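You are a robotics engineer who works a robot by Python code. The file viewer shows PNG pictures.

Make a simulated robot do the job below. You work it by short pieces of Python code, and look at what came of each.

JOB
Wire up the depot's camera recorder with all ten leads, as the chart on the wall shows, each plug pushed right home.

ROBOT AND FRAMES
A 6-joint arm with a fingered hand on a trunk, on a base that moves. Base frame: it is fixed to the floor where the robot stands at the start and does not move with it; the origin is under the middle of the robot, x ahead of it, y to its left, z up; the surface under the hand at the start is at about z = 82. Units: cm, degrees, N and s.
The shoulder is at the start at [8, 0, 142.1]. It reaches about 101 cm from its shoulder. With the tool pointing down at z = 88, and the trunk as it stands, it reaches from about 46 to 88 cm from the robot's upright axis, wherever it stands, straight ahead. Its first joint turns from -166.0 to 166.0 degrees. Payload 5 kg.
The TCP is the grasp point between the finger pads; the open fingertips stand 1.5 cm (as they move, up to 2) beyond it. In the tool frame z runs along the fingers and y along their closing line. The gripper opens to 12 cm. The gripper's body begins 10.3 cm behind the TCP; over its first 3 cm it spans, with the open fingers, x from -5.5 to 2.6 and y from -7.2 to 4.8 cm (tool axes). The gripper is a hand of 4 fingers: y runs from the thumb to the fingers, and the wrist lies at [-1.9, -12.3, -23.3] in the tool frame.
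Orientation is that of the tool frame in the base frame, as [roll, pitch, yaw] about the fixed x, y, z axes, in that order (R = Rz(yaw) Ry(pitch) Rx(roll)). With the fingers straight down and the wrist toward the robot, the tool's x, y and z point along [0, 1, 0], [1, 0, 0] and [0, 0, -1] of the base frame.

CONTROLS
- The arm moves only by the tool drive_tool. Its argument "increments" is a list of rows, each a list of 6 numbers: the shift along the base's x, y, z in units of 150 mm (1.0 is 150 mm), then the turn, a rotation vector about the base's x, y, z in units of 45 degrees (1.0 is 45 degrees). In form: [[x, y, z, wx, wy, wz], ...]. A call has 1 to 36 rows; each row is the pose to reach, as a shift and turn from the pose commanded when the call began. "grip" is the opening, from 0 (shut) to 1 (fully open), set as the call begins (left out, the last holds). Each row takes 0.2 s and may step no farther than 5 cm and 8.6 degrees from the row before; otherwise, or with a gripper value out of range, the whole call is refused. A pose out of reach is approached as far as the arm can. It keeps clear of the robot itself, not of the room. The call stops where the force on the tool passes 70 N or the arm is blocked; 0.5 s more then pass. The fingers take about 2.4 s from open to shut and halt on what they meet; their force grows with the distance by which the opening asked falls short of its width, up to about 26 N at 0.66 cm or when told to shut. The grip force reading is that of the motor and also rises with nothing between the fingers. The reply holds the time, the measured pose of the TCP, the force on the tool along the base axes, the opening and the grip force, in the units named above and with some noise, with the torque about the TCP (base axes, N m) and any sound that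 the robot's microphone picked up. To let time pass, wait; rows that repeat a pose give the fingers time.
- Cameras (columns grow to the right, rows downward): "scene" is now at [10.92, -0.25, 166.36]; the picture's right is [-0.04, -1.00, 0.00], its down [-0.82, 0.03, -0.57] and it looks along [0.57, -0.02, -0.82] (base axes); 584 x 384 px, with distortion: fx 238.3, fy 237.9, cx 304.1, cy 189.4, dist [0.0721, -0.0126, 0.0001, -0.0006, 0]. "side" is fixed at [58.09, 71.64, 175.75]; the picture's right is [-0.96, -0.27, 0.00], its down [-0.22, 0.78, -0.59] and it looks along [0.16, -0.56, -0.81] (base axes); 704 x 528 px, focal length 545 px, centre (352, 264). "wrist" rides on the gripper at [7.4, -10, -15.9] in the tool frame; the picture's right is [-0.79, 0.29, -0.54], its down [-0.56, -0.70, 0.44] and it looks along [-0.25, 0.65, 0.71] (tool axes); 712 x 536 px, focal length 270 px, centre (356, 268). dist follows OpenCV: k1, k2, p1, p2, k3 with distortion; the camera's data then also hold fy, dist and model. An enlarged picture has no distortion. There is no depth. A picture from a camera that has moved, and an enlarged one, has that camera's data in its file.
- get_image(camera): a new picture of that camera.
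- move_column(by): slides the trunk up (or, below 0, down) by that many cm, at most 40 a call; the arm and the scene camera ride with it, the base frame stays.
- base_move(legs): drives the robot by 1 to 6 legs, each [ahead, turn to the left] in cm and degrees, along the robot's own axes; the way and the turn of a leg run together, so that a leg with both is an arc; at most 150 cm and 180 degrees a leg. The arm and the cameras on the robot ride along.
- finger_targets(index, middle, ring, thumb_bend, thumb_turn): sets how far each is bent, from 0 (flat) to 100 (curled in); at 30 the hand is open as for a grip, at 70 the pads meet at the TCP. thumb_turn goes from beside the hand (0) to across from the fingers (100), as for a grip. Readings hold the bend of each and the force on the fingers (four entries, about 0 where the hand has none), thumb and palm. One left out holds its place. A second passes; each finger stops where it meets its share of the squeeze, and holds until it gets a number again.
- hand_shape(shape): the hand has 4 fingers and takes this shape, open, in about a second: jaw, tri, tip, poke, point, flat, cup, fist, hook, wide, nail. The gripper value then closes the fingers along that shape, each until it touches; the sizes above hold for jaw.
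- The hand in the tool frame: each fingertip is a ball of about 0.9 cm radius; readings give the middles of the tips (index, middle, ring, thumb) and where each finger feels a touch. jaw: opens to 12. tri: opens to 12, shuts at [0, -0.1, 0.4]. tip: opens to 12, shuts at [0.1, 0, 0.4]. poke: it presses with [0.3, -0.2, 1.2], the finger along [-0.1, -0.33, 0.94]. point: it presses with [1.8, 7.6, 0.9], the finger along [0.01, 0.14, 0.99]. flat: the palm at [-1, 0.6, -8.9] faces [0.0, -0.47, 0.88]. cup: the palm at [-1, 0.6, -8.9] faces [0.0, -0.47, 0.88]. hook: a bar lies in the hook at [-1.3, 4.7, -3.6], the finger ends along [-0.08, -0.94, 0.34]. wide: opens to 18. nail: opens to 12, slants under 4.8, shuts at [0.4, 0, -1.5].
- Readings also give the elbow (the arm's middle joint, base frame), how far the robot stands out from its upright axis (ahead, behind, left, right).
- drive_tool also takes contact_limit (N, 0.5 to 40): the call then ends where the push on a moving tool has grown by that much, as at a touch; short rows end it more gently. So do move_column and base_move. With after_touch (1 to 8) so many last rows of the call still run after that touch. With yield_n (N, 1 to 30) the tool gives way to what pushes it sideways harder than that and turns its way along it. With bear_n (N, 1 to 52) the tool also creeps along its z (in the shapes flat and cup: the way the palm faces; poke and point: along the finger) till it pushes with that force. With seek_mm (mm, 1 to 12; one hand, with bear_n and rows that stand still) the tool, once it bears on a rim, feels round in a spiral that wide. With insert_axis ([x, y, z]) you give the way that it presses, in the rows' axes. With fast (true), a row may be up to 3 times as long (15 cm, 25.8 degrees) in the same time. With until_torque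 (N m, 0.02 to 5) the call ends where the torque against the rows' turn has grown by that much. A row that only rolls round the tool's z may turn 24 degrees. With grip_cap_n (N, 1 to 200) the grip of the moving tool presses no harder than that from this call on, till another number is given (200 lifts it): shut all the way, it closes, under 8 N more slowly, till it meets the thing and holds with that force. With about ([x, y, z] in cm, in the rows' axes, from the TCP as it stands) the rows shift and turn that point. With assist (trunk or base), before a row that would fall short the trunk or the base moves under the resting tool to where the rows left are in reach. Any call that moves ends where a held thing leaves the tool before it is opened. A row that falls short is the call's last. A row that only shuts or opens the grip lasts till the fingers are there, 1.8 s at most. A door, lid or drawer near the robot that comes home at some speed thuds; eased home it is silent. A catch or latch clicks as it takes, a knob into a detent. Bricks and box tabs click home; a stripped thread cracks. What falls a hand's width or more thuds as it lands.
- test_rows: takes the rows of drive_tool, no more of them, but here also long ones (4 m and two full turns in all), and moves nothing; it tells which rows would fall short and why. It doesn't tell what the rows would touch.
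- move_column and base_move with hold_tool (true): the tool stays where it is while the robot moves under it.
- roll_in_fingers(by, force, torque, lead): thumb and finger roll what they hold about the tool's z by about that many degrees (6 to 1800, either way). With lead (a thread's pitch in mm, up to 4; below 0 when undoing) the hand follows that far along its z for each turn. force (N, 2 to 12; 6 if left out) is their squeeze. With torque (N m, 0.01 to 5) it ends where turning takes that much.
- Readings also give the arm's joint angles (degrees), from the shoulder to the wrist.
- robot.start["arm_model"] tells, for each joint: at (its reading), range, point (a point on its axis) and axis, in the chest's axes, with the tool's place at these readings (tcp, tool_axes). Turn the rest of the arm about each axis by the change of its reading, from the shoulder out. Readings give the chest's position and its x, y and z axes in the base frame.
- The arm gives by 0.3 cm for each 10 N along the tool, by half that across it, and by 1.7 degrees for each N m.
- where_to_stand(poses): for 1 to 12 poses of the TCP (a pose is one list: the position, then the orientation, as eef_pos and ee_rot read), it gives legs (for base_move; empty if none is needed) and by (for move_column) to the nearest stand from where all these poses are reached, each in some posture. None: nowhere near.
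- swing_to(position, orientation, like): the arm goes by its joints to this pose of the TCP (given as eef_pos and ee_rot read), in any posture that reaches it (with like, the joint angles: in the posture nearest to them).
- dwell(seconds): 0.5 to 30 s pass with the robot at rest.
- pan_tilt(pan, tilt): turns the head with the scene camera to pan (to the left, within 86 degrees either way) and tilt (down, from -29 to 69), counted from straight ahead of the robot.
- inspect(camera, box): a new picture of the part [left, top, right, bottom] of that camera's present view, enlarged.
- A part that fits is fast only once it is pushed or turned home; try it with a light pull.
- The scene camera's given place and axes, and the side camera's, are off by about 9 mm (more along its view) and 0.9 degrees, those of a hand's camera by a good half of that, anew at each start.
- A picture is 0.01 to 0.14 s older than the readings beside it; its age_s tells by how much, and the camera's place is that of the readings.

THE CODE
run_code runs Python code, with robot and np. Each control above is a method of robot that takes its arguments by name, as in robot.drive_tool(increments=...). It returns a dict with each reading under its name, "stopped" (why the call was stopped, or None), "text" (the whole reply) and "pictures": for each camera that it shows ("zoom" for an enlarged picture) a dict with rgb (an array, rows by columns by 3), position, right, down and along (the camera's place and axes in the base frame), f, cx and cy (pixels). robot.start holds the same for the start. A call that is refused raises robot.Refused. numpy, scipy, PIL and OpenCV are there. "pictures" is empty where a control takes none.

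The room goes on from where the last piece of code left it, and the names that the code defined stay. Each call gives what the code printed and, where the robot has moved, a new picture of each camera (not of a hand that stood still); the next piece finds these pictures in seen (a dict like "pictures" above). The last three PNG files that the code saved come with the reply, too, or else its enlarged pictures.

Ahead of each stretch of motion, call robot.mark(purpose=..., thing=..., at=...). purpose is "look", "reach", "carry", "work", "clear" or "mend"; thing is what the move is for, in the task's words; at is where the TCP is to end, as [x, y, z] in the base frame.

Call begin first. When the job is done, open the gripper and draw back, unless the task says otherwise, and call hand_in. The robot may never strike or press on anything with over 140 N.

Request:
begin()

```text
The code runs in /workdir/runs/start0.
time_s: 0.0
eef_pos: [47.91, 53.15, 115.15]
ee_rot: [-179.9, 0.0, 90.0]
wrist_force: [-1.3, -0.3, -0.1]
ft_torque: [0.0, 0.02, 0.02]
width: 11.99
grip_force: 0.0
shape: jaw
bend: [30.0, 30.0, 30.0, 30.0, 97.0]
finger forces: [0.0, 0.0, 0.1, 0.0, 0.0, 0.0]
fingertips: [[0.79, 6.78, 0.38], [-1.42, 6.9, 0.53], [-3.63, 6.85, 0.02], [0.03, -6.83, 0.16]]
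joint angles: [-61.7, 45.8, 0.0, 90.7, -35.0, -112.5, 41.0]
elbow: [23.29, 28.16, 116.67]
trunk travel left (down, up): [-70.0, 14.0]
robot x, y, heading: [-0.14, -0.2, -0.1]
stands out: [57.1, 29.6, 62.2, 33.8]
chest position: [0.02, 0.0, 142.14]
chest axes: [[1.0, 0.0, -0.0001], [0.0, 1.0, -0.0002], [0.0001, 0.0002, 1.0]]
head pan, tilt: [-2.1, 55.2]
at 0 s; pictures: scene, wrist, side
```

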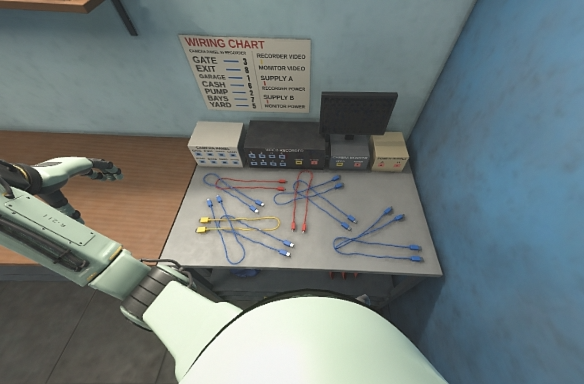

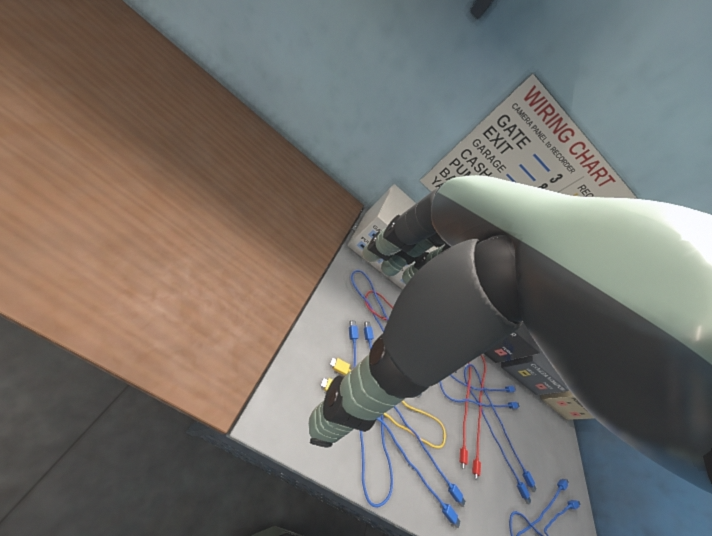

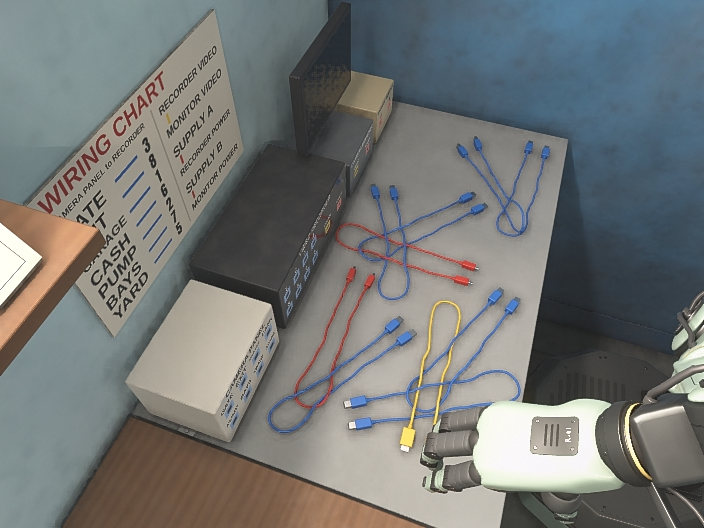

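```python
from PIL import Image
import cv2, json
print(robot.start.keys())
print(robot.start['arm_model'])
def save(p,name):
    Image.fromarray(p['rgb']).save(name)
r=robot.inspect(camera='scene',box=[170,25,320,125]); print(r['text']); save(r['pictures']['zoom'],'a.png'); print(r['pictures']['zoom']['rgb'].shape)
r=robot.inspect(camera='scene',box=[180,115,300,185]); save(r['pictures']['zoom'],'b.png')
r=robot.inspect(camera='scene',box=[285,115,415,185]); save(r['pictures']['zoom'],'c.png')
print({k:v for k,v in r['pictures']['zoom'].items() if k!='rgb'})
```

```text
dict_keys(['stopped', 'text', 'time_s', 'eef_pos', 'ee_rot', 'wrist_force', 'ft_torque', 'width', 'grip_force', 'shape', 'bend', 'finger forces', 'fingertips', 'joint angles', 'elbow', 'trunk travel left (down, up)', 'robot x, y, heading', 'stands out', 'chest position', 'chest axes', 'head pan, tilt', 'pictures', 'arm_model'])
{'at': [-61.65, 45.85, 0.0, 90.66, -34.97, -112.5, 40.96], 'range': [[-164.0, 164.0], [-66.0, 124.0], [0.0, 0.0], [2.0, 147.0], [-164.0, 164.0], [-115.0, 115.0], [-172.0, 172.0]], 'point': [[7.99, -0.03, 10.51], [7.99, -0.03, 0.01], [12.15, 7.69, -8.5], [23.14, 28.06, -25.57], [28.03, 37.12, -20.34], [35.58, 51.11, -3.57], [39.79, 51.11, -9.16]], 'axis': [[0.0001, 0.0002, -1.0], [0.8801, -0.4748, 0.0], [0.0, 0.0, 0.0], [0.8801, -0.4748, 0.0], [0.3268, 0.6056, 0.7256], [0.5237, -0.7551, 0.3944], [0.6018, 0.0003, -0.7987]], 'slides': [False, False, False, False, False, False, False], 'tcp': [47.87, 53.06, -26.87], 'tool_axes': [[-0.0002, 1.0, 0.0002], [1.0, 0.0002, 0.0], [0.0, 0.0002, -1.0]]}
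3.97 times; it has an f, cx and cy of its own
(385, 584, 3)
{'position': array([ 10.92,  -0.25, 166.36]), 'right': array([-3.690e-02, -9.993e-01,  2.000e-04]), 'down': array([-0.8211,  0.0302, -0.57  ]), 'along': array([ 0.5696, -0.0212, -0.8216]), 'f': 1083.3, 'cx': 86.5, 'cy': 370.6, 'age_s': 0.029}
at 0 s; pictures: a.png, b.png, c.png
```

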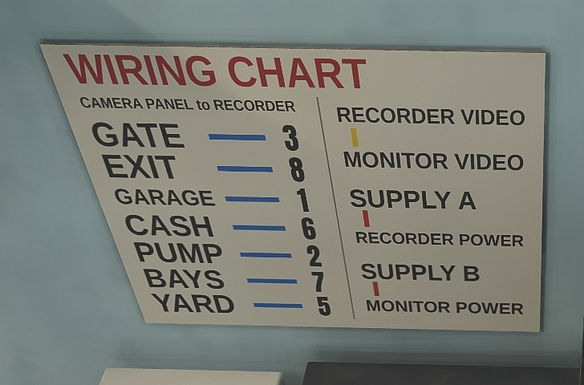

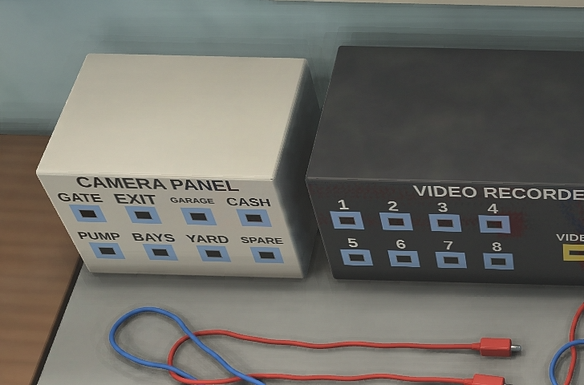

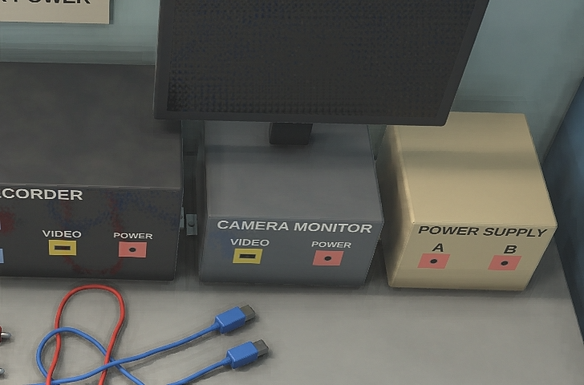

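```python
r=robot.inspect(camera='scene',box=[180,165,310,270]); save(r['pictures']['zoom'],'a.png')
r=robot.inspect(camera='scene',box=[265,165,435,275]); save(r['pictures']['zoom'],'b.png')
r=robot.inspect(camera='side',box=[250,255,540,473]); save(r['pictures']['zoom'],'c.png')
```

```text
at 0 s; pictures: a.png, b.png, c.png
```

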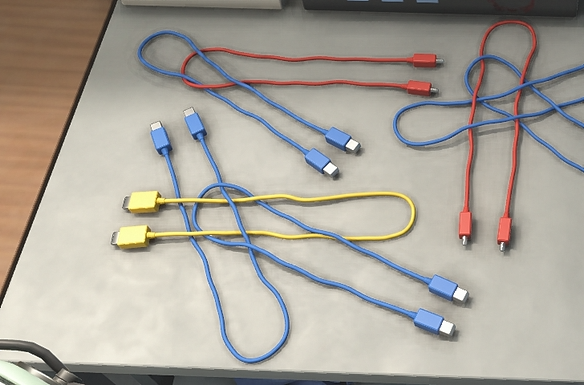

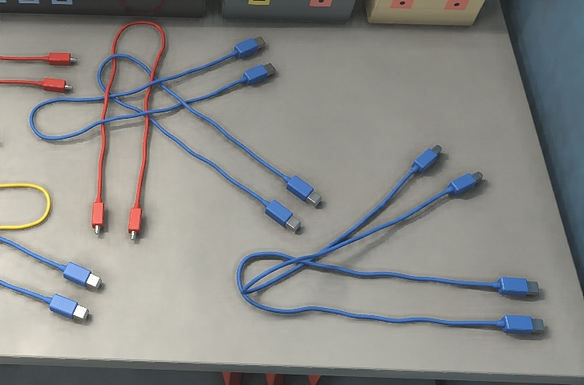

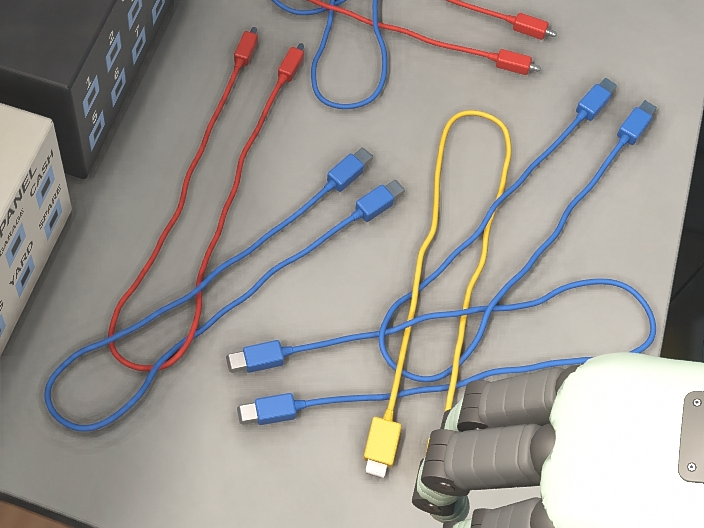

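```python
r=robot.inspect(camera='side',box=[320,120,570,308]); save(r['pictures']['zoom'],'a.png')
r=robot.inspect(camera='side',box=[335,380,435,455]); save(r['pictures']['zoom'],'b.png')
r=robot.inspect(camera='side',box=[330,255,440,355]); save(r['pictures']['zoom'],'c.png')
```

```text
at 0 s; pictures: a.png, b.png, c.png
```

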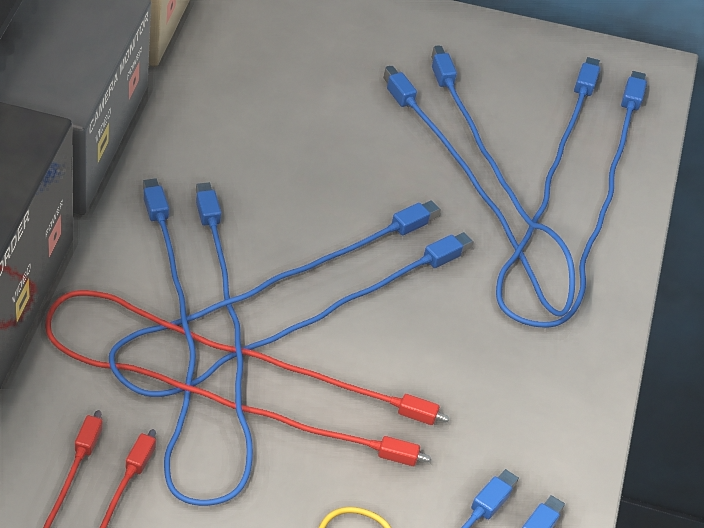

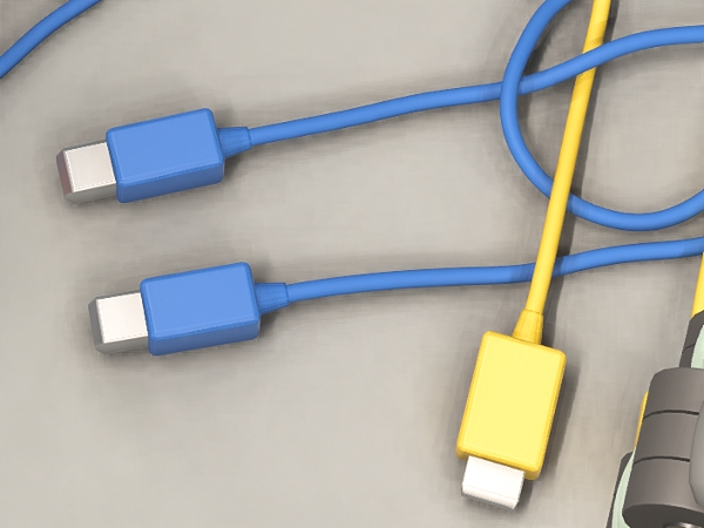

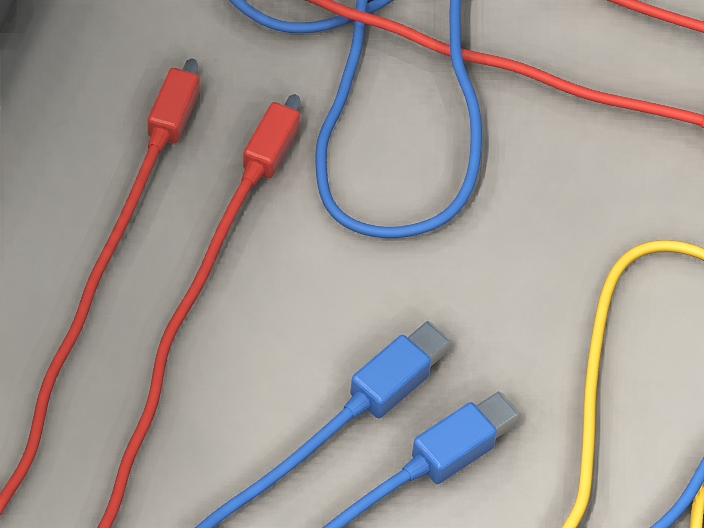

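```python
import time, pickle
from scipy.spatial.transform import Rotation as Rot
from scipy.optimize import least_squares
from PIL import ImageDraw
np.set_printoptions(precision=3,suppress=True,linewidth=160)
for k,p in robot.start['pictures'].items():
    print(k,{a:b for a,b in p.items() if a!='rgb'})
def camR(p): return np.array([p['right'],p['down'],p['along']]).T
def ray(p,u,v):
    if 'dist' in p and p['dist'] is not None:
        K=np.array([[p['f'],0,p['cx']],[0,p.get('fy',p['f']),p['cy']],[0,0,1.]])
        x,y=cv2.undistortPoints(np.array([[[u,v]]],float),K,np.array(p['dist'],float))[0,0]
    else:
        x,y=(u-p['cx'])/p['f'],(v-p['cy'])/p['f']
    d=camR(p)@np.array([x,y,1.]); return np.array(p['position'],float),d/np.linalg.norm(d)
def proj(p,X):
    X=np.atleast_2d(np.array(X,float)); c=(X-p['position'])@camR(p)
    if 'dist' in p and p['dist'] is not None:
        K=np.array([[p['f'],0,p['cx']],[0,p.get('fy',p['f']),p['cy']],[0,0,1.]])
        return cv2.projectPoints(c,np.zeros(3),np.zeros(3),K,np.array(p['dist'],float))[0][:,0]
    return np.stack([p['f']*c[:,0]/c[:,2]+p['cx'],p['f']*c[:,1]/c[:,2]+p['cy']],1)
def onz(p,u,v,z):
    o,d=ray(p,u,v); return o+d*(z-o[2])/d[2]
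def onx(p,u,v,x):
    o,d=ray(p,u,v); return o+d*(x-o[0])/d[0]
def tri(rays):
    A=np.zeros((3,3));b=np.zeros(3)
    for o,d in rays:
        M=np.eye(3)-np.outer(d,d);A+=M;b+=M@o
    X=np.linalg.solve(A,b)
    return X,[np.linalg.norm(np.cross(X-o,d)) for o,d in rays]
def zoom(cam,box):
    return robot.inspect(camera=cam,box=[int(round(b)) for b in box])['pictures']['zoom']
Z={}
Z['s_pan']=zoom('scene',[183,135,253,181])
Z['s_rec']=zoom('scene',[240,135,330,190])
Z['s_mon']=zoom('scene',[325,135,412,190])
save(Z['s_pan'],'a.png');save(Z['s_rec'],'b.png');save(Z['s_mon'],'c.png')
for k in Z: print(k,Z[k]['f'],Z[k]['cx'],Z[k]['cy'],Z[k]['rgb'].shape)
```

```text
scene {'position': array([ 10.92,  -0.25, 166.36]), 'right': array([-0.037, -0.999,  0.   ]), 'down': array([-0.821,  0.03 , -0.57 ]), 'along': array([ 0.57 , -0.021, -0.822]), 'f': 238.3, 'cx': 304.1, 'cy': 189.4, 'fy': 237.9, 'dist': array([ 0.072, -0.013,  0.   , -0.001,  0.   ]), 'model': 'radial', 'age_s': 0.029}
wrist {'position': array([ 37.79,  60.6 , 130.93]), 'right': array([ 0.289, -0.789,  0.542]), 'down': array([-0.701, -0.56 , -0.442]), 'along': array([ 0.652, -0.252, -0.715]), 'f': 270.5, 'cx': 356.0, 'cy': 268.0, 'age_s': 0.04}
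side {'position': array([ 58.09,  71.64, 175.75]), 'right': array([-0.962, -0.275,  0.   ]), 'down': array([-0.222,  0.778, -0.587]), 'along': array([ 0.161, -0.565, -0.809]), 'f': 544.8, 'cx': 352.0, 'cy': 264.0, 'age_s': 0.05}
s_pan 2001.7 1004.4 454.4 (385, 584, 3)
s_rec 1552.7 415.0 367.1 (385, 584, 3)
s_mon 1624.0 -141.8 375.2 (385, 584, 3)
at 0 s; pictures: a.png, b.png, c.png
```

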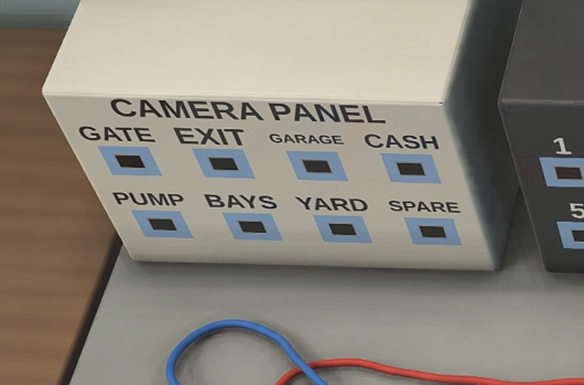

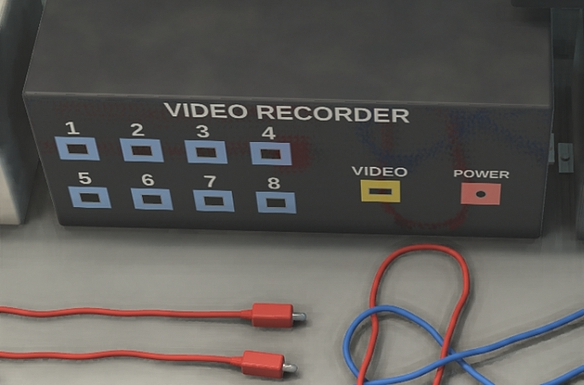

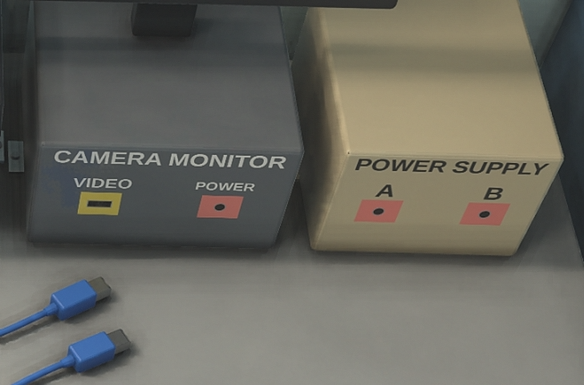

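```python
Z['d_pan']=zoom('side',[185,300,345,440])
Z['d_rec']=zoom('side',[250,185,400,325])
Z['d_mon']=zoom('side',[310,75,440,200])
save(Z['d_pan'],'a.png');save(Z['d_rec'],'b.png');save(Z['d_mon'],'c.png')
```

```text
at 0 s; pictures: a.png, b.png, c.png
```

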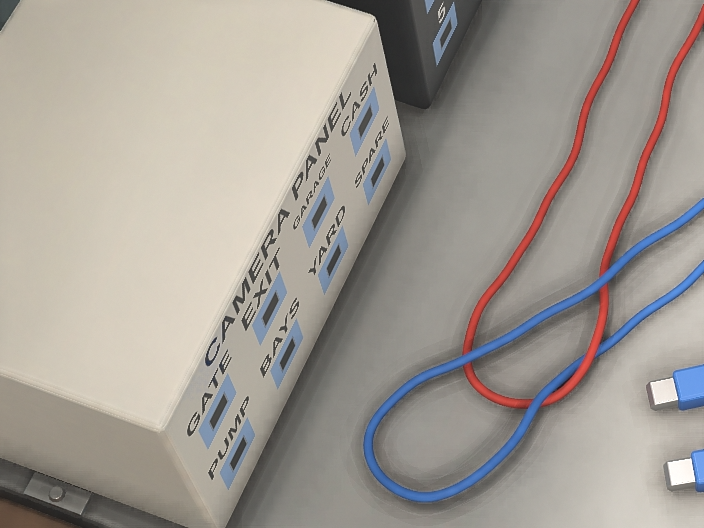

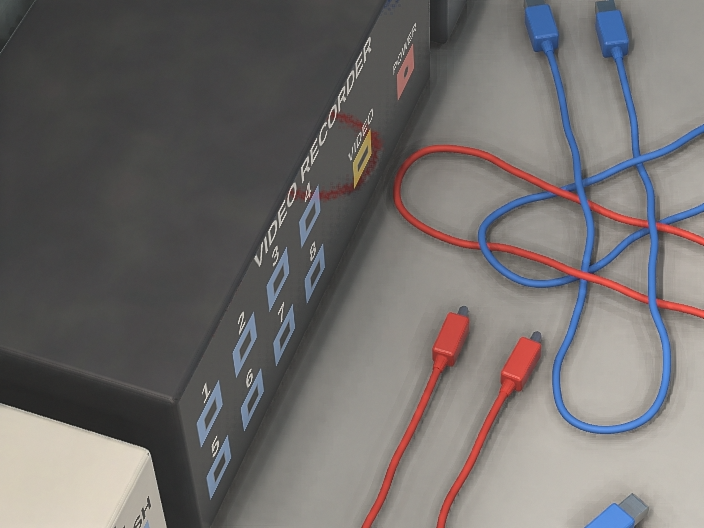

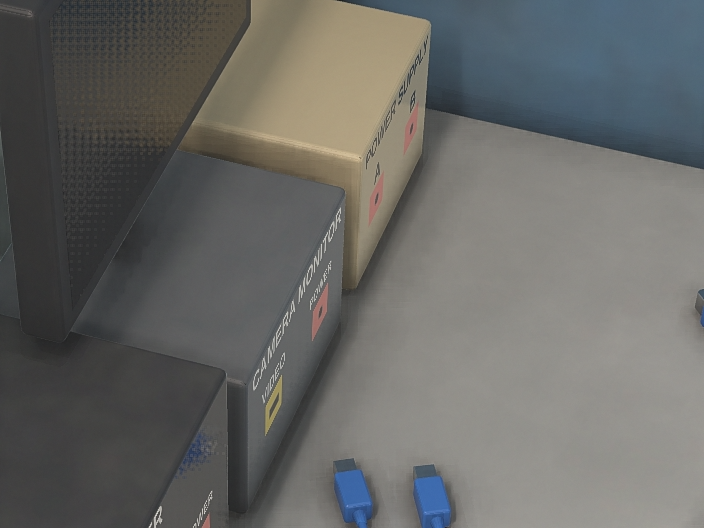

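```python
obs0={
'GATE':[('s_pan',129.5,161),('d_pan',217,411)],'EXIT':[('s_pan',222,163.5),('d_pan',270,308)],'GARAGE':[('s_pan',316,166),('d_pan',319,213)],'CASH':[('s_pan',411,168.5),('d_pan',365,122)],
'PUMP':[('s_pan',162,224),('d_pan',238,454)],'BAYS':[('s_pan',251,226.5),('d_pan',287,354)],'YARD':[('s_pan',341.5,229),('d_pan',334,261)],'SPARE':[('s_pan',432.5,231.5),('d_pan',377,172)],
'1':[('s_rec',77,148.5),('d_rec',209.5,413)],'2':[('s_rec',141,150),('d_rec',244.5,344)],'3':[('s_rec',206,152),('d_rec',278,278)],'4':[('s_rec',271,153.5),('d_rec',310,215.5)],
'5':[('s_rec',89.5,197),('d_rec',219,467)],'6':[('s_rec',151.5,199),('d_rec',252.5,399)],'7':[('s_rec',214,200.5),('d_rec',284.5,335)],'8':[('s_rec',276.5,202),('d_rec',315,273)],
'RV':[('s_rec',380,191),('d_rec',362.5,159)],'RP':[('s_rec',481,193.5),('d_rec',405.5,72)],
'MV':[('s_mon',99,203.5),('d_mon',274,405)],'MP':[('s_mon',219.5,207),('d_mon',320,314)],'A':[('s_mon',379,211),('d_mon',376,201)],'B':[('s_mon',485,214),('d_mon',411,128)]}
for k,o in obs0.items():
    X,e=tri([ray(Z[c],u,v) for c,u,v in o]); print(k,X,np.round(e,2))
def mosaic(cam,box,tile,S=6):
    base=robot.get_image(camera=cam)['pictures'][cam]
    x0,y0,x1,y1=box
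    f=base['f']*S
    W,H=int((x1-x0)*S),int((y1-y0)*S)
    cx,cy=(base['cx']-x0)*S,(base['cy']-y0)*S
    acc=np.zeros((H,W,3));w=np.zeros((H,W))
    tw,th=tile
    for yy in np.arange(y0,y1,th*0.8):
        for xx in np.arange(x0,x1,tw*0.8):
            hh,ww=base['rgb'].shape[:2]
            xa=min(xx,ww-tw);ya=min(yy,hh-th)
            z=zoom(cam,[xa,ya,xa+tw,ya+th])
            s=f/z['f']
            M=np.array([[s,0,cx-s*z['cx']],[0,s,cy-s*z['cy']]])
            im=cv2.warpAffine(z['rgb'].astype(np.float32),M,(W,H),flags=cv2.INTER_CUBIC)
            h_,w_=z['rgb'].shape[:2]
            wy=np.minimum(np.arange(h_),np.arange(h_)[::-1]).clip(2,None)-2.;wx=np.minimum(np.arange(w_),np.arange(w_)[::-1]).clip(2,None)-2.
            m=cv2.warpAffine(np.outer(wy,wx).astype(np.float32),M,(W,H))
            acc+=im*m[...,None];w+=m
    out={k:base[k] for k in['position','right','down','along']}
    out.update(f=f,cx=cx,cy=cy,rgb=(acc/np.maximum(w,1e-6)[...,None]).clip(0,255).astype(np.uint8))
    return out
t=time.time()
MS=mosaic('scene',[160,85,450,285],(97,64))
MD=mosaic('side',[120,0,580,500],(117,88),S=5)
print(time.time()-t)
save(MS,'a.png');save(MD,'b.png')
```

```text
GATE [87.547 44.303 86.335] [0.07 0.07]
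EXIT [87.06  39.15  86.527] [0.12 0.12]
GARAGE [86.666 34.03  86.565] [0.13 0.13]
CASH [86.294 28.862 86.603] [0.16 0.16]
PUMP [87.51 44.35 81.17] [0.01 0.01]
BAYS [87.074 39.21  81.334] [0.09 0.09]
YARD [86.655 34.07  81.406] [0.1 0.1]
SPARE [86.305 28.917 81.448] [0.15 0.15]
1 [85.647 20.264 86.781] [0.27 0.27]
2 [85.291 15.795 86.882] [0.31 0.31]
3 [84.955 11.281 86.911] [0.34 0.34]
4 [84.628  6.788 86.947] [0.35 0.35]
5 [85.648 20.31  81.62 ] [0.22 0.22]
6 [85.296 15.808 81.685] [0.27 0.27]
7 [84.977 11.311 81.705] [0.27 0.27]
8 [84.655  6.81  81.757] [0.3 0.3]
RV [84.081 -0.655 83.367] [0.35 0.35]
RP [83.598 -7.798 83.399] [0.39 0.39]
MV [ 82.735 -19.431  82.991] [0.46 0.46]
MP [ 82.224 -27.562  82.859] [0.45 0.45]
A [ 81.551 -38.313  82.787] [0.46 0.46]
B [ 81.044 -45.429  82.903] [0.56 0.56]
87.64916944503784
at 0 s; pictures: a.png
```

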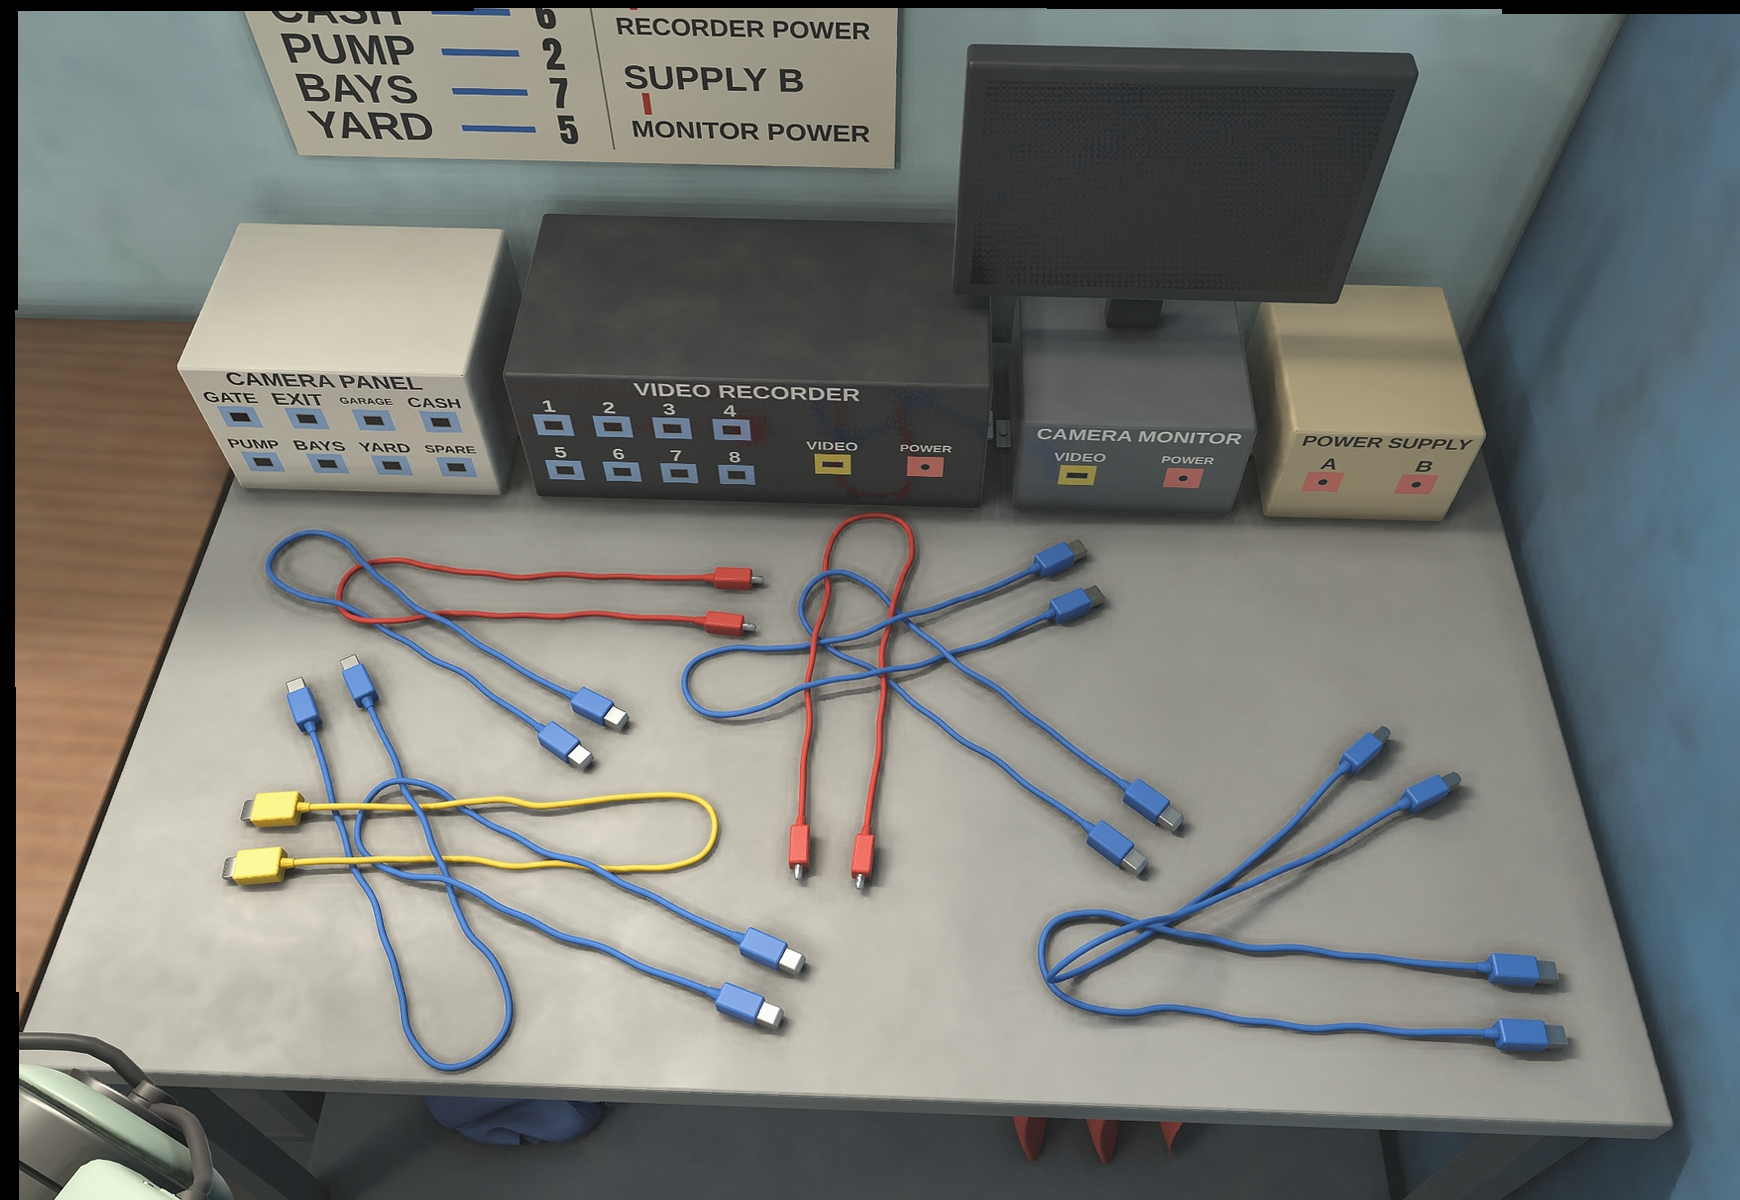

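```python
Image.fromarray(MD['rgb'][550:2400,600:2300]).save('a.png')
MW=mosaic('wrist',[300,240,620,536],(178,134),S=4)
save(MW,'b.png')
pickle.dump(dict(Z=Z,MS=MS,MD=MD,MW=MW),open('start_imgs.pkl','wb'))
```

```text
at 0 s; pictures: a.png, b.png
```

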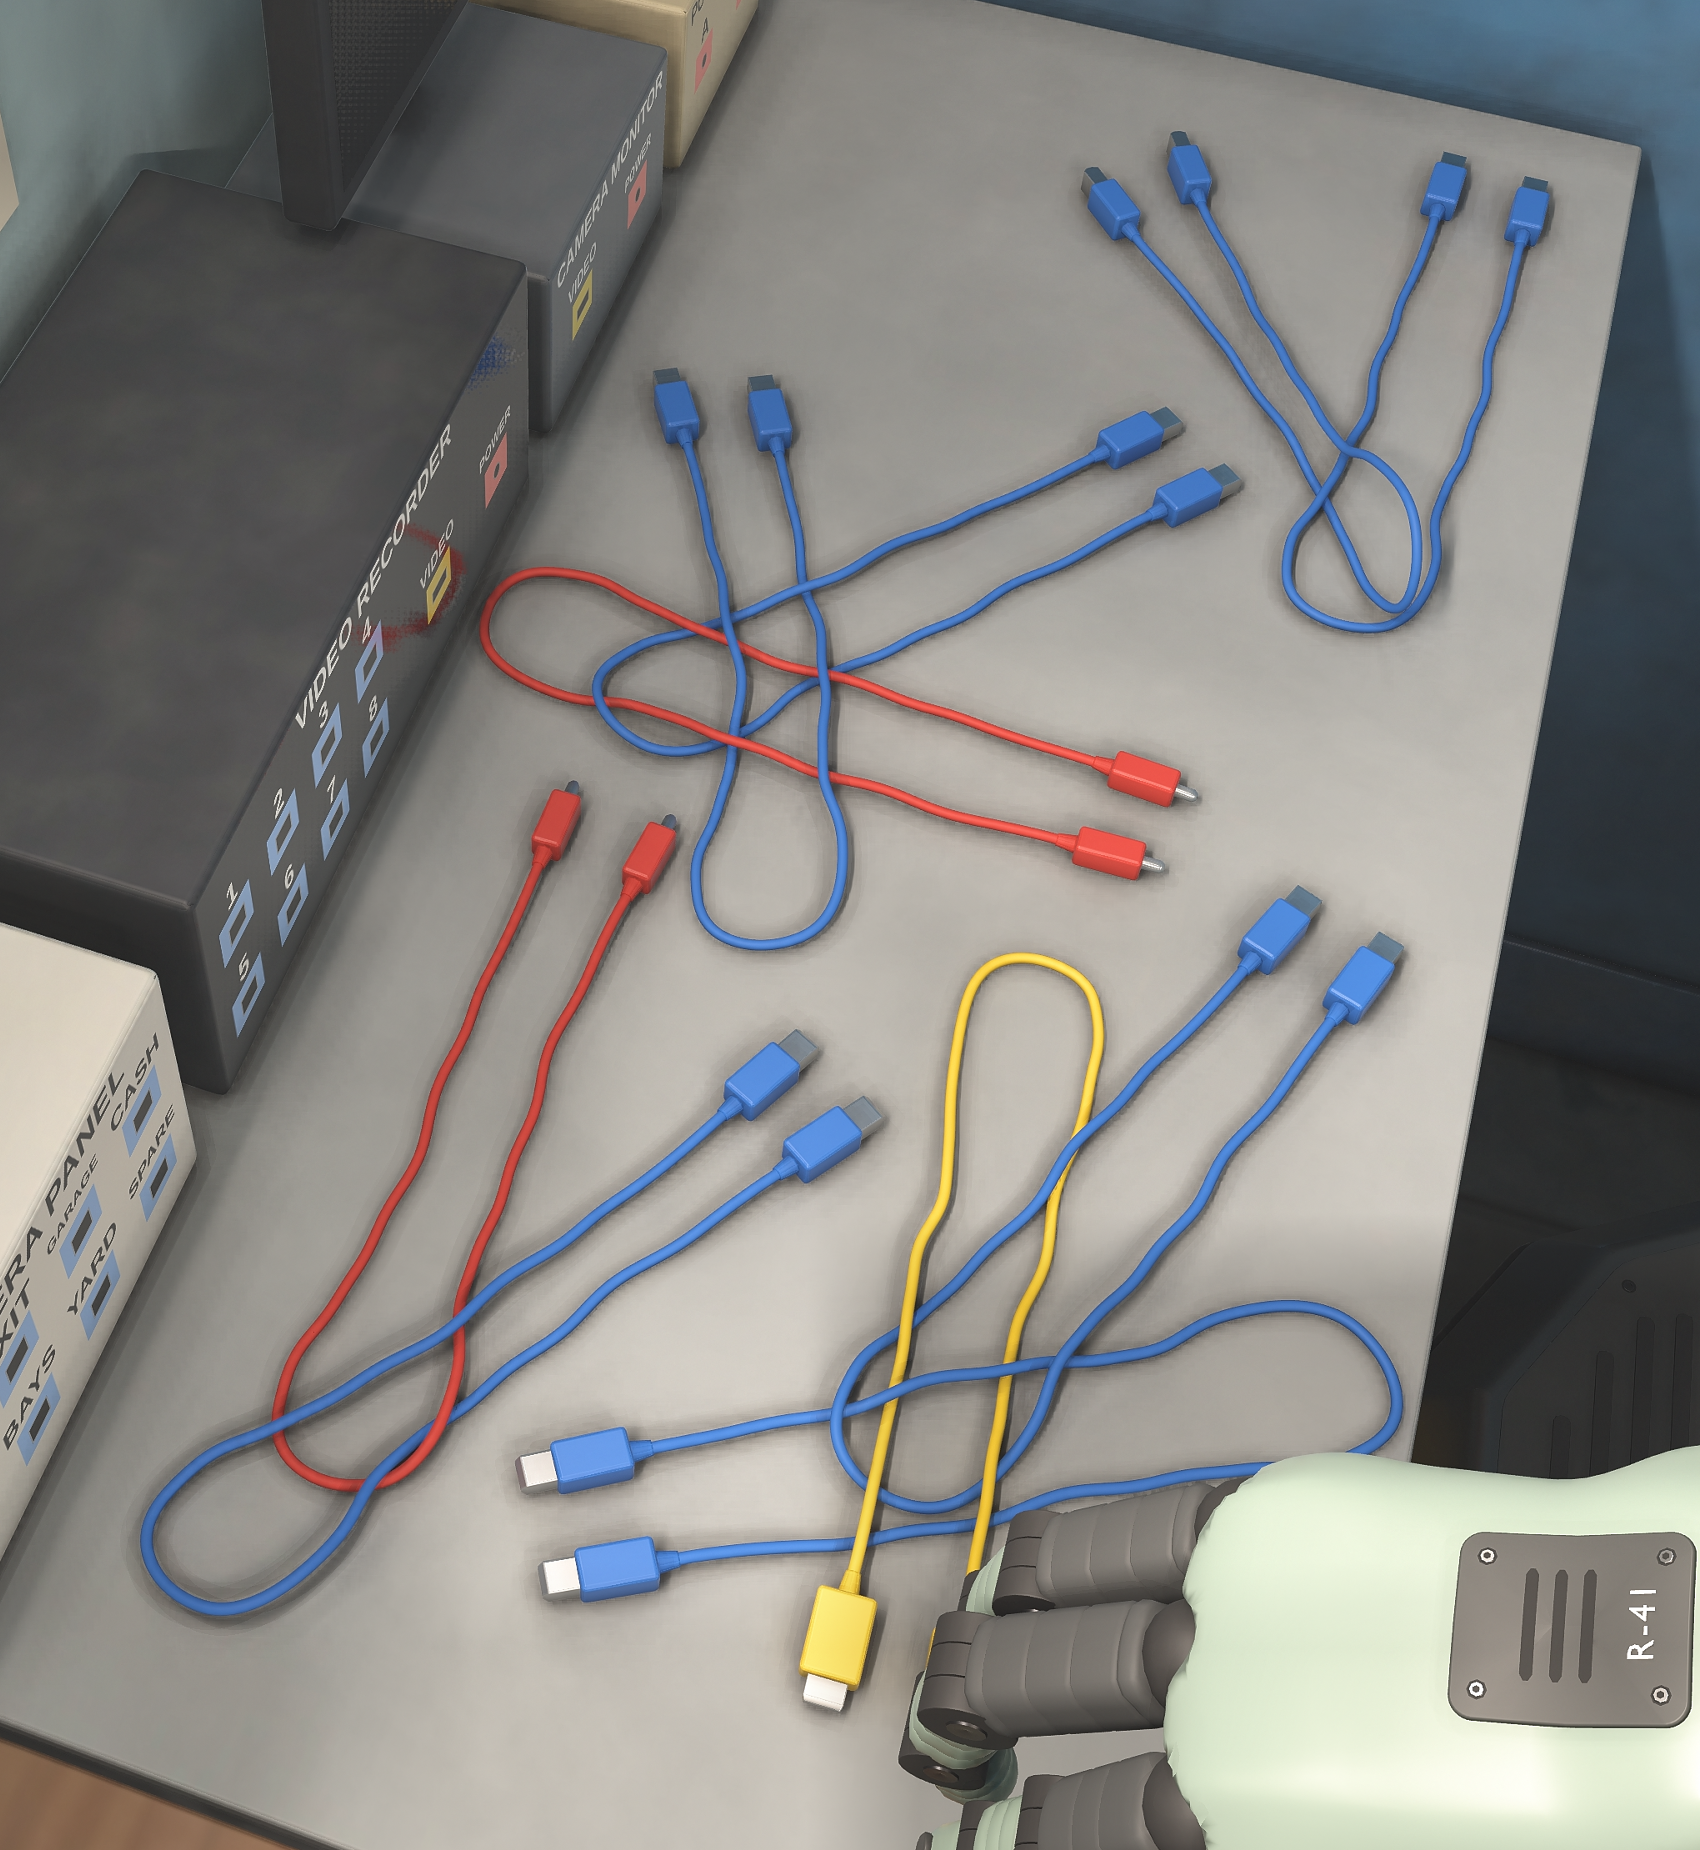

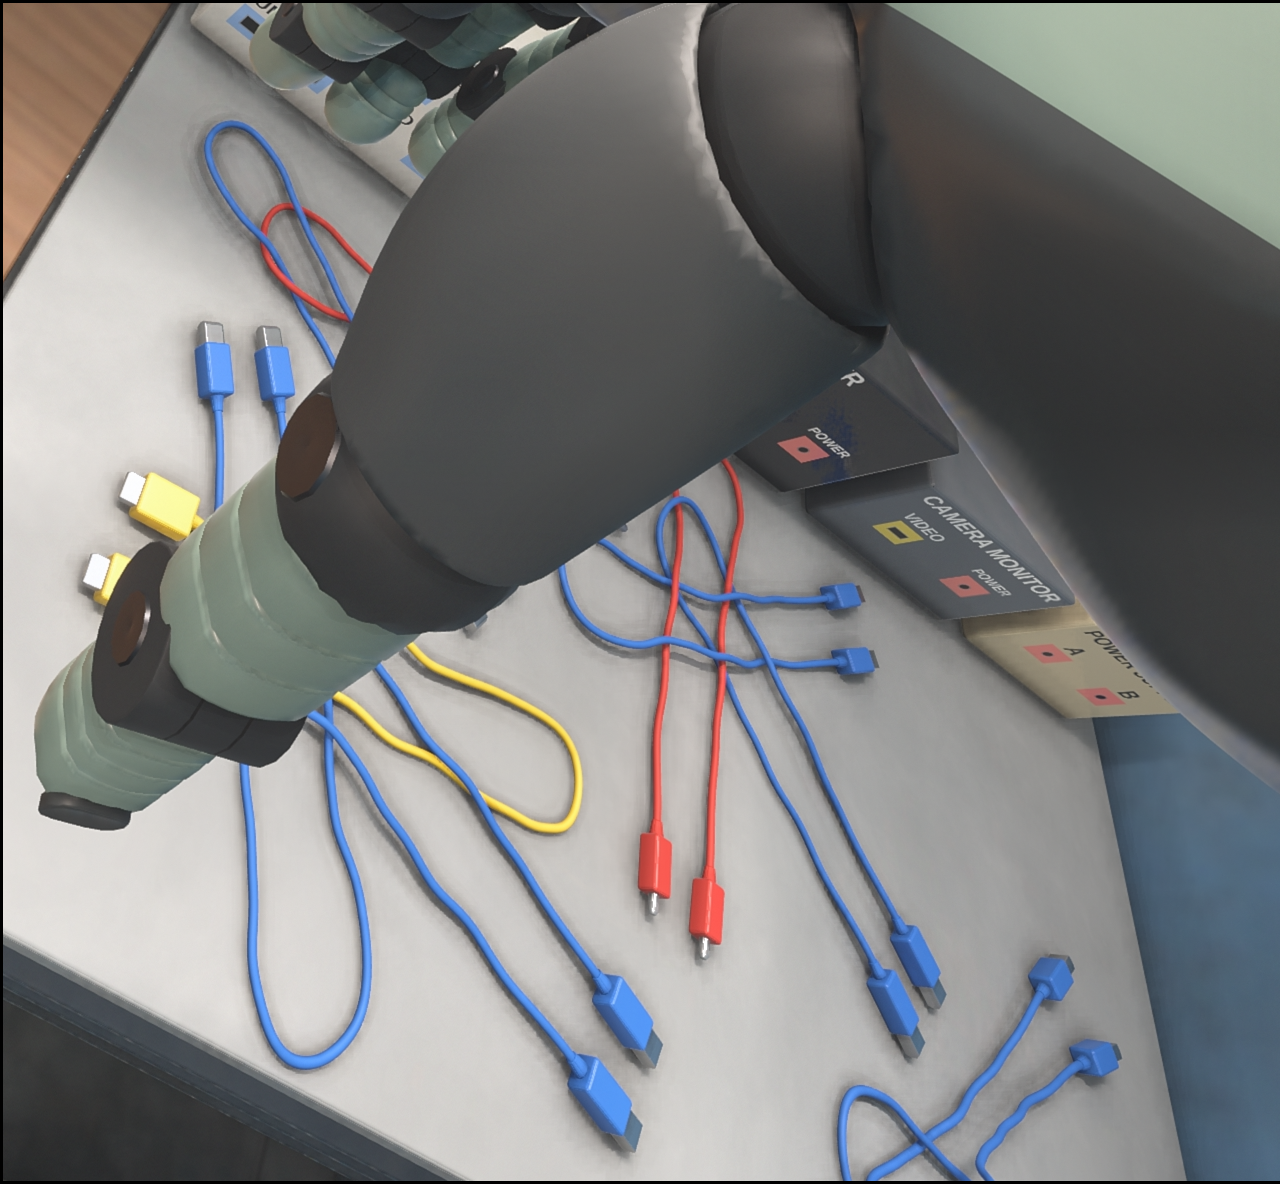

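```python
def colmask(rgb,col):
    a=rgb.astype(np.float32); R,G,B=a[...,0],a[...,1],a[...,2]; S=R+G+B+1e-3
    if col=='b': return ((B-R)/S>0.17)&(B>G)
    if col=='r': return ((R-G)/S>0.2)&((R-B)/S>0.2)
    if col=='y': return ((R-B)/S>0.17)&((G-B)/S>0.13)
def bodyc(p,u,v,col,k,W=80):
    u,v=int(u),int(v)
    sub=p['rgb'][max(v-W,0):v+W,max(u-W,0):u+W]; m=colmask(sub,col).astype(np.uint8)
    m=cv2.morphologyEx(m,cv2.MORPH_CLOSE,np.ones((3,3),np.uint8))
    m=cv2.morphologyEx(m,cv2.MORPH_OPEN,cv2.getStructuringElement(cv2.MORPH_ELLIPSE,(k,k)))
    n,l,st,c=cv2.connectedComponentsWithStats(m)
    c=c+[max(u-W,0),max(v-W,0)]
    i=1+np.argmin(np.linalg.norm(c[1:]-[u,v],axis=1)); return c[i]
pl0={ # scene mosaic, side crop, wrist mosaic
'R1a':('r',(733,577),(556,820),None),'R1b':('r',(724,623),(650,854),None),
'B1a':('b',(592,705),(763,1081),None),'B1b':('b',(559,741),(823,1144),None),
'B2a':('b',(360,686),(594,1460),(274,372)),'B2b':('b',(303,709),(617,1568),(214,370)),
'Ya':('y',(275,808),(838,1637),(166,506)),
'B3a':('b',(763,947),(1275,935),(622,1013)),'B3b':('b',(739,1003),(1359,984),(600,1093)),
'R2a':('r',(799,846),(1108,853),(655,866)),'R2b':('r',(863,853),(1143,777),(706,911)),
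'B4a':('b',(1056,558),(676,410),(842,596)),'B4b':('b',(1071,604),(769,418),(852,661)),
'B5a':('b',(1147,799),(1130,439),(915,956)),'B5b':('b',(1110,843),(1188,496),(892,1002)),
'B6a':('b',(1362,751),(1113,208),(1050,977)),'B6b':('b',(1429,792),(1188,174),(1094,1058)),
'B7a':('b',(1514,969),(1445,189),None),'B7b':('b',(1521,1033),(1528,214),None)}
OBS=[] # (camera, picture, name, u, v, sigma_px)
def meta(p): return {k:v for k,v in p.items() if k!='rgb'}
for n,(col,a,b,c) in pl0.items():
    ca=bodyc(MS,*a,col,17); cb=bodyc(MD,b[0]+600,b[1]+550,col,25)
    OBS+= [('scene',meta(MS),n,*ca,1.0),('side',meta(MD),n,*cb,1.5)]
    rs=[ray(MS,*ca),ray(MD,*cb)]
    if c:
        cc=bodyc(MW,*c,col,19); OBS.append(('wrist',meta(MW),n,*cc,1.2)); rs.append(ray(MW,*cc))
    X,e=tri(rs); print(n,X,np.round(e,2))
for k,o in obs0.items():
    for c,u,v in o: OBS.append(('scene' if c[0]=='s' else 'side',meta(Z[c]),k,u,v,1.0))
for k,uv in {'RP':(803,449),'MV':(897,532),'MP':(964,586),'A':(1047,653),'B':(1101,697)}.items(): OBS.append(('wrist',meta(MW),k,*uv,1.2))
```

```text
R1a [76.545  7.313 79.073] [0.25 0.25]
R1b [72.275  7.933 79.197] [0.22 0.22]
B1a [65.173 17.258 79.511] [0.08 0.08]
B1b [62.25  19.383 79.598] [0.03 0.03]
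B2a [67.818 34.151 80.252] [0.91 0.63 1.34]
B2b [65.912 37.8   80.186] [0.87 0.66 1.32]
Traceback (most recent call last):
  File "code8", line 33, in <module>
    cc=bodyc(MW,*c,col,19); OBS.append(('wrist',meta(MW),n,*cc,1.2)); rs.append(ray(MW,*cc))
  File "code8", line 14, in bodyc
    i=1+np.argmin(np.linalg.norm(c[1:]-[u,v],axis=1)); return c[i]
        ~~~~~~~~~^^^^^^^^^^^^^^^^^^^^^^^^^^^^^^^^^^^^
ValueError: attempt to get argmin of an empty sequence
at 0 s; pictures: none, as the robot has not moved
```

```python
print(MW['rgb'][506,166],MD['rgb'][1637+550,838+600],MS['rgb'][808,275])
def colmask(rgb,col):
    a=rgb.astype(np.float32); R,G,B=a[...,0],a[...,1],a[...,2]; S=R+G+B+1e-3
    if col=='b': return ((B-R)/S>0.17)&(B>G)
    if col=='r': return ((R-G)/S>0.2)&((R-B)/S>0.2)
    if col=='y': return ((R-B)/S>0.12)&((G-B)/S>0.10)
OBS=[]
for n,(col,a,b,c) in pl0.items():
    ca=bodyc(MS,*a,col,17); cb=bodyc(MD,b[0]+600,b[1]+550,col,25)
    OBS+= [('scene',meta(MS),n,*ca,1.0),('side',meta(MD),n,*cb,1.5)]
    if c:
        cc=bodyc(MW,*c,col,19); OBS.append(('wrist',meta(MW),n,*cc,1.2))
for k,o in obs0.items():
    for c,u,v in o: OBS.append(('scene' if c[0]=='s' else 'side',meta(Z[c]),k,u,v,1.0))
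for k,uv in {'RP':(803,449),'MV':(897,532),'MP':(964,586),'A':(1047,653),'B':(1101,697)}.items(): OBS.append(('wrist',meta(MW),k,*uv,1.2))
def corr(p,e):
    q=dict(p); R=camR(p); R2=R@Rot.from_rotvec(np.radians(e[3:6])).as_matrix()
    q['position']=np.array(p['position'])+R@e[:3]; q['right'],q['down'],q['along']=R2.T
    return q
names=sorted({o[2] for o in OBS}); cams=['scene','side','wrist']
X0=np.array([tri([ray(o[1],o[3],o[4]) for o in OBS if o[2]==n])[0] for n in names])
def res(x):
    E={c:x[6*i:6*i+6] for i,c in enumerate(cams)}; zb=x[18]; X=dict(zip(names,x[19:].reshape(-1,3)))
    r=[]
    for c,p,n,u,v,s in OBS: r+=list((proj(corr(p,E[c]),X[n])[0]-[u,v])/s)
    for c in cams:
        k=0.55 if c=='wrist' else 1
        r+=list(E[c]/(k*np.array([.5,.5,.8,.5,.5,.5])))
    for n in names:
        if n[0]=='B' and len(n)==3: r.append((X[n][2]-zb)/0.05)
    for row in (['GATE','EXIT','GARAGE','CASH'],['PUMP','BAYS','YARD','SPARE'],list('1234'),list('5678')):
        for n in row[1:]: r.append((X[n][2]-X[row[0]][2])/0.02)
    for a,b in zip(['GATE','EXIT','GARAGE','CASH']+list('1234'),['PUMP','BAYS','YARD','SPARE']+list('5678')): r+=list((X[a][:2]-X[b][:2])/0.02)
    return np.array(r)
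s=least_squares(res,np.r_[np.zeros(18),79.5,X0.ravel()])
print(s.x[:18].reshape(3,6),s.x[18],np.sqrt(np.mean(s.fun**2)))
E={c:s.x[6*i:6*i+6] for i,c in enumerate(cams)}
PT=dict(zip(names,s.x[19:].reshape(-1,3)))
for n in names: print(n,PT[n])
```

```text
[252 251 165] [249 226 110] [254 246 144]
[[-0.391 -1.061 -1.116  0.748 -0.541 -0.454]
 [-0.202 -0.252  0.499  0.321  0.022 -0.077]
 [-0.208  0.342  0.086  0.107  0.438  0.271]] 83.04393738886758 0.5024421710477551
1 [85.048 21.465 90.761]
2 [84.772 17.083 90.763]
3 [84.492 12.692 90.761]
4 [84.221  8.301 90.76 ]
5 [85.048 21.467 85.767]
6 [84.771 17.083 85.768]
7 [84.492 12.694 85.766]
8 [84.222  8.302 85.766]
A [ 81.524 -35.827  86.57 ]
B [ 81.056 -42.779  86.676]
B1a [65.416 18.259 83.064]
B1b [62.572 20.306 83.069]
B2a [67.512 34.801 83.031]
B2b [65.616 38.365 83.032]
B3a [47.11   5.979 83.044]
B3b [43.58   7.361 83.043]
B4a [ 77.483 -15.461  83.022]
B4b [ 73.193 -16.193  83.018]
B5a [ 56.923 -19.546  83.045]
B5b [ 53.839 -16.743  83.046]
B6a [ 60.091 -34.773  83.06 ]
B6b [ 56.854 -38.38   83.065]
B7a [ 44.468 -40.71   83.038]
B7b [ 40.333 -39.986  83.039]
BAYS [86.14  39.817 85.836]
CASH [85.518 29.851 90.8  ]
EXIT [86.139 39.814 90.81 ]
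GARAGE [85.81  34.854 90.805]
GATE [86.469 44.786 90.806]
MP [ 82.137 -25.336  86.621]
MV [ 82.636 -17.413  86.679]
PUMP [86.465 44.788 85.833]
R1a [76.444  8.687 82.957]
R1b [72.328  9.237 82.962]
R2a [54.248  3.673 82.957]
R2b [53.447 -0.524 82.933]
RP [83.373 -6.005 87.156]
RV [83.761  0.994 87.212]
SPARE [85.52  29.854 85.831]
YARD [85.809 34.855 85.833]
Ya [57.74  38.432 83.142]
at 0 s; pictures: none, as the robot has not moved
```

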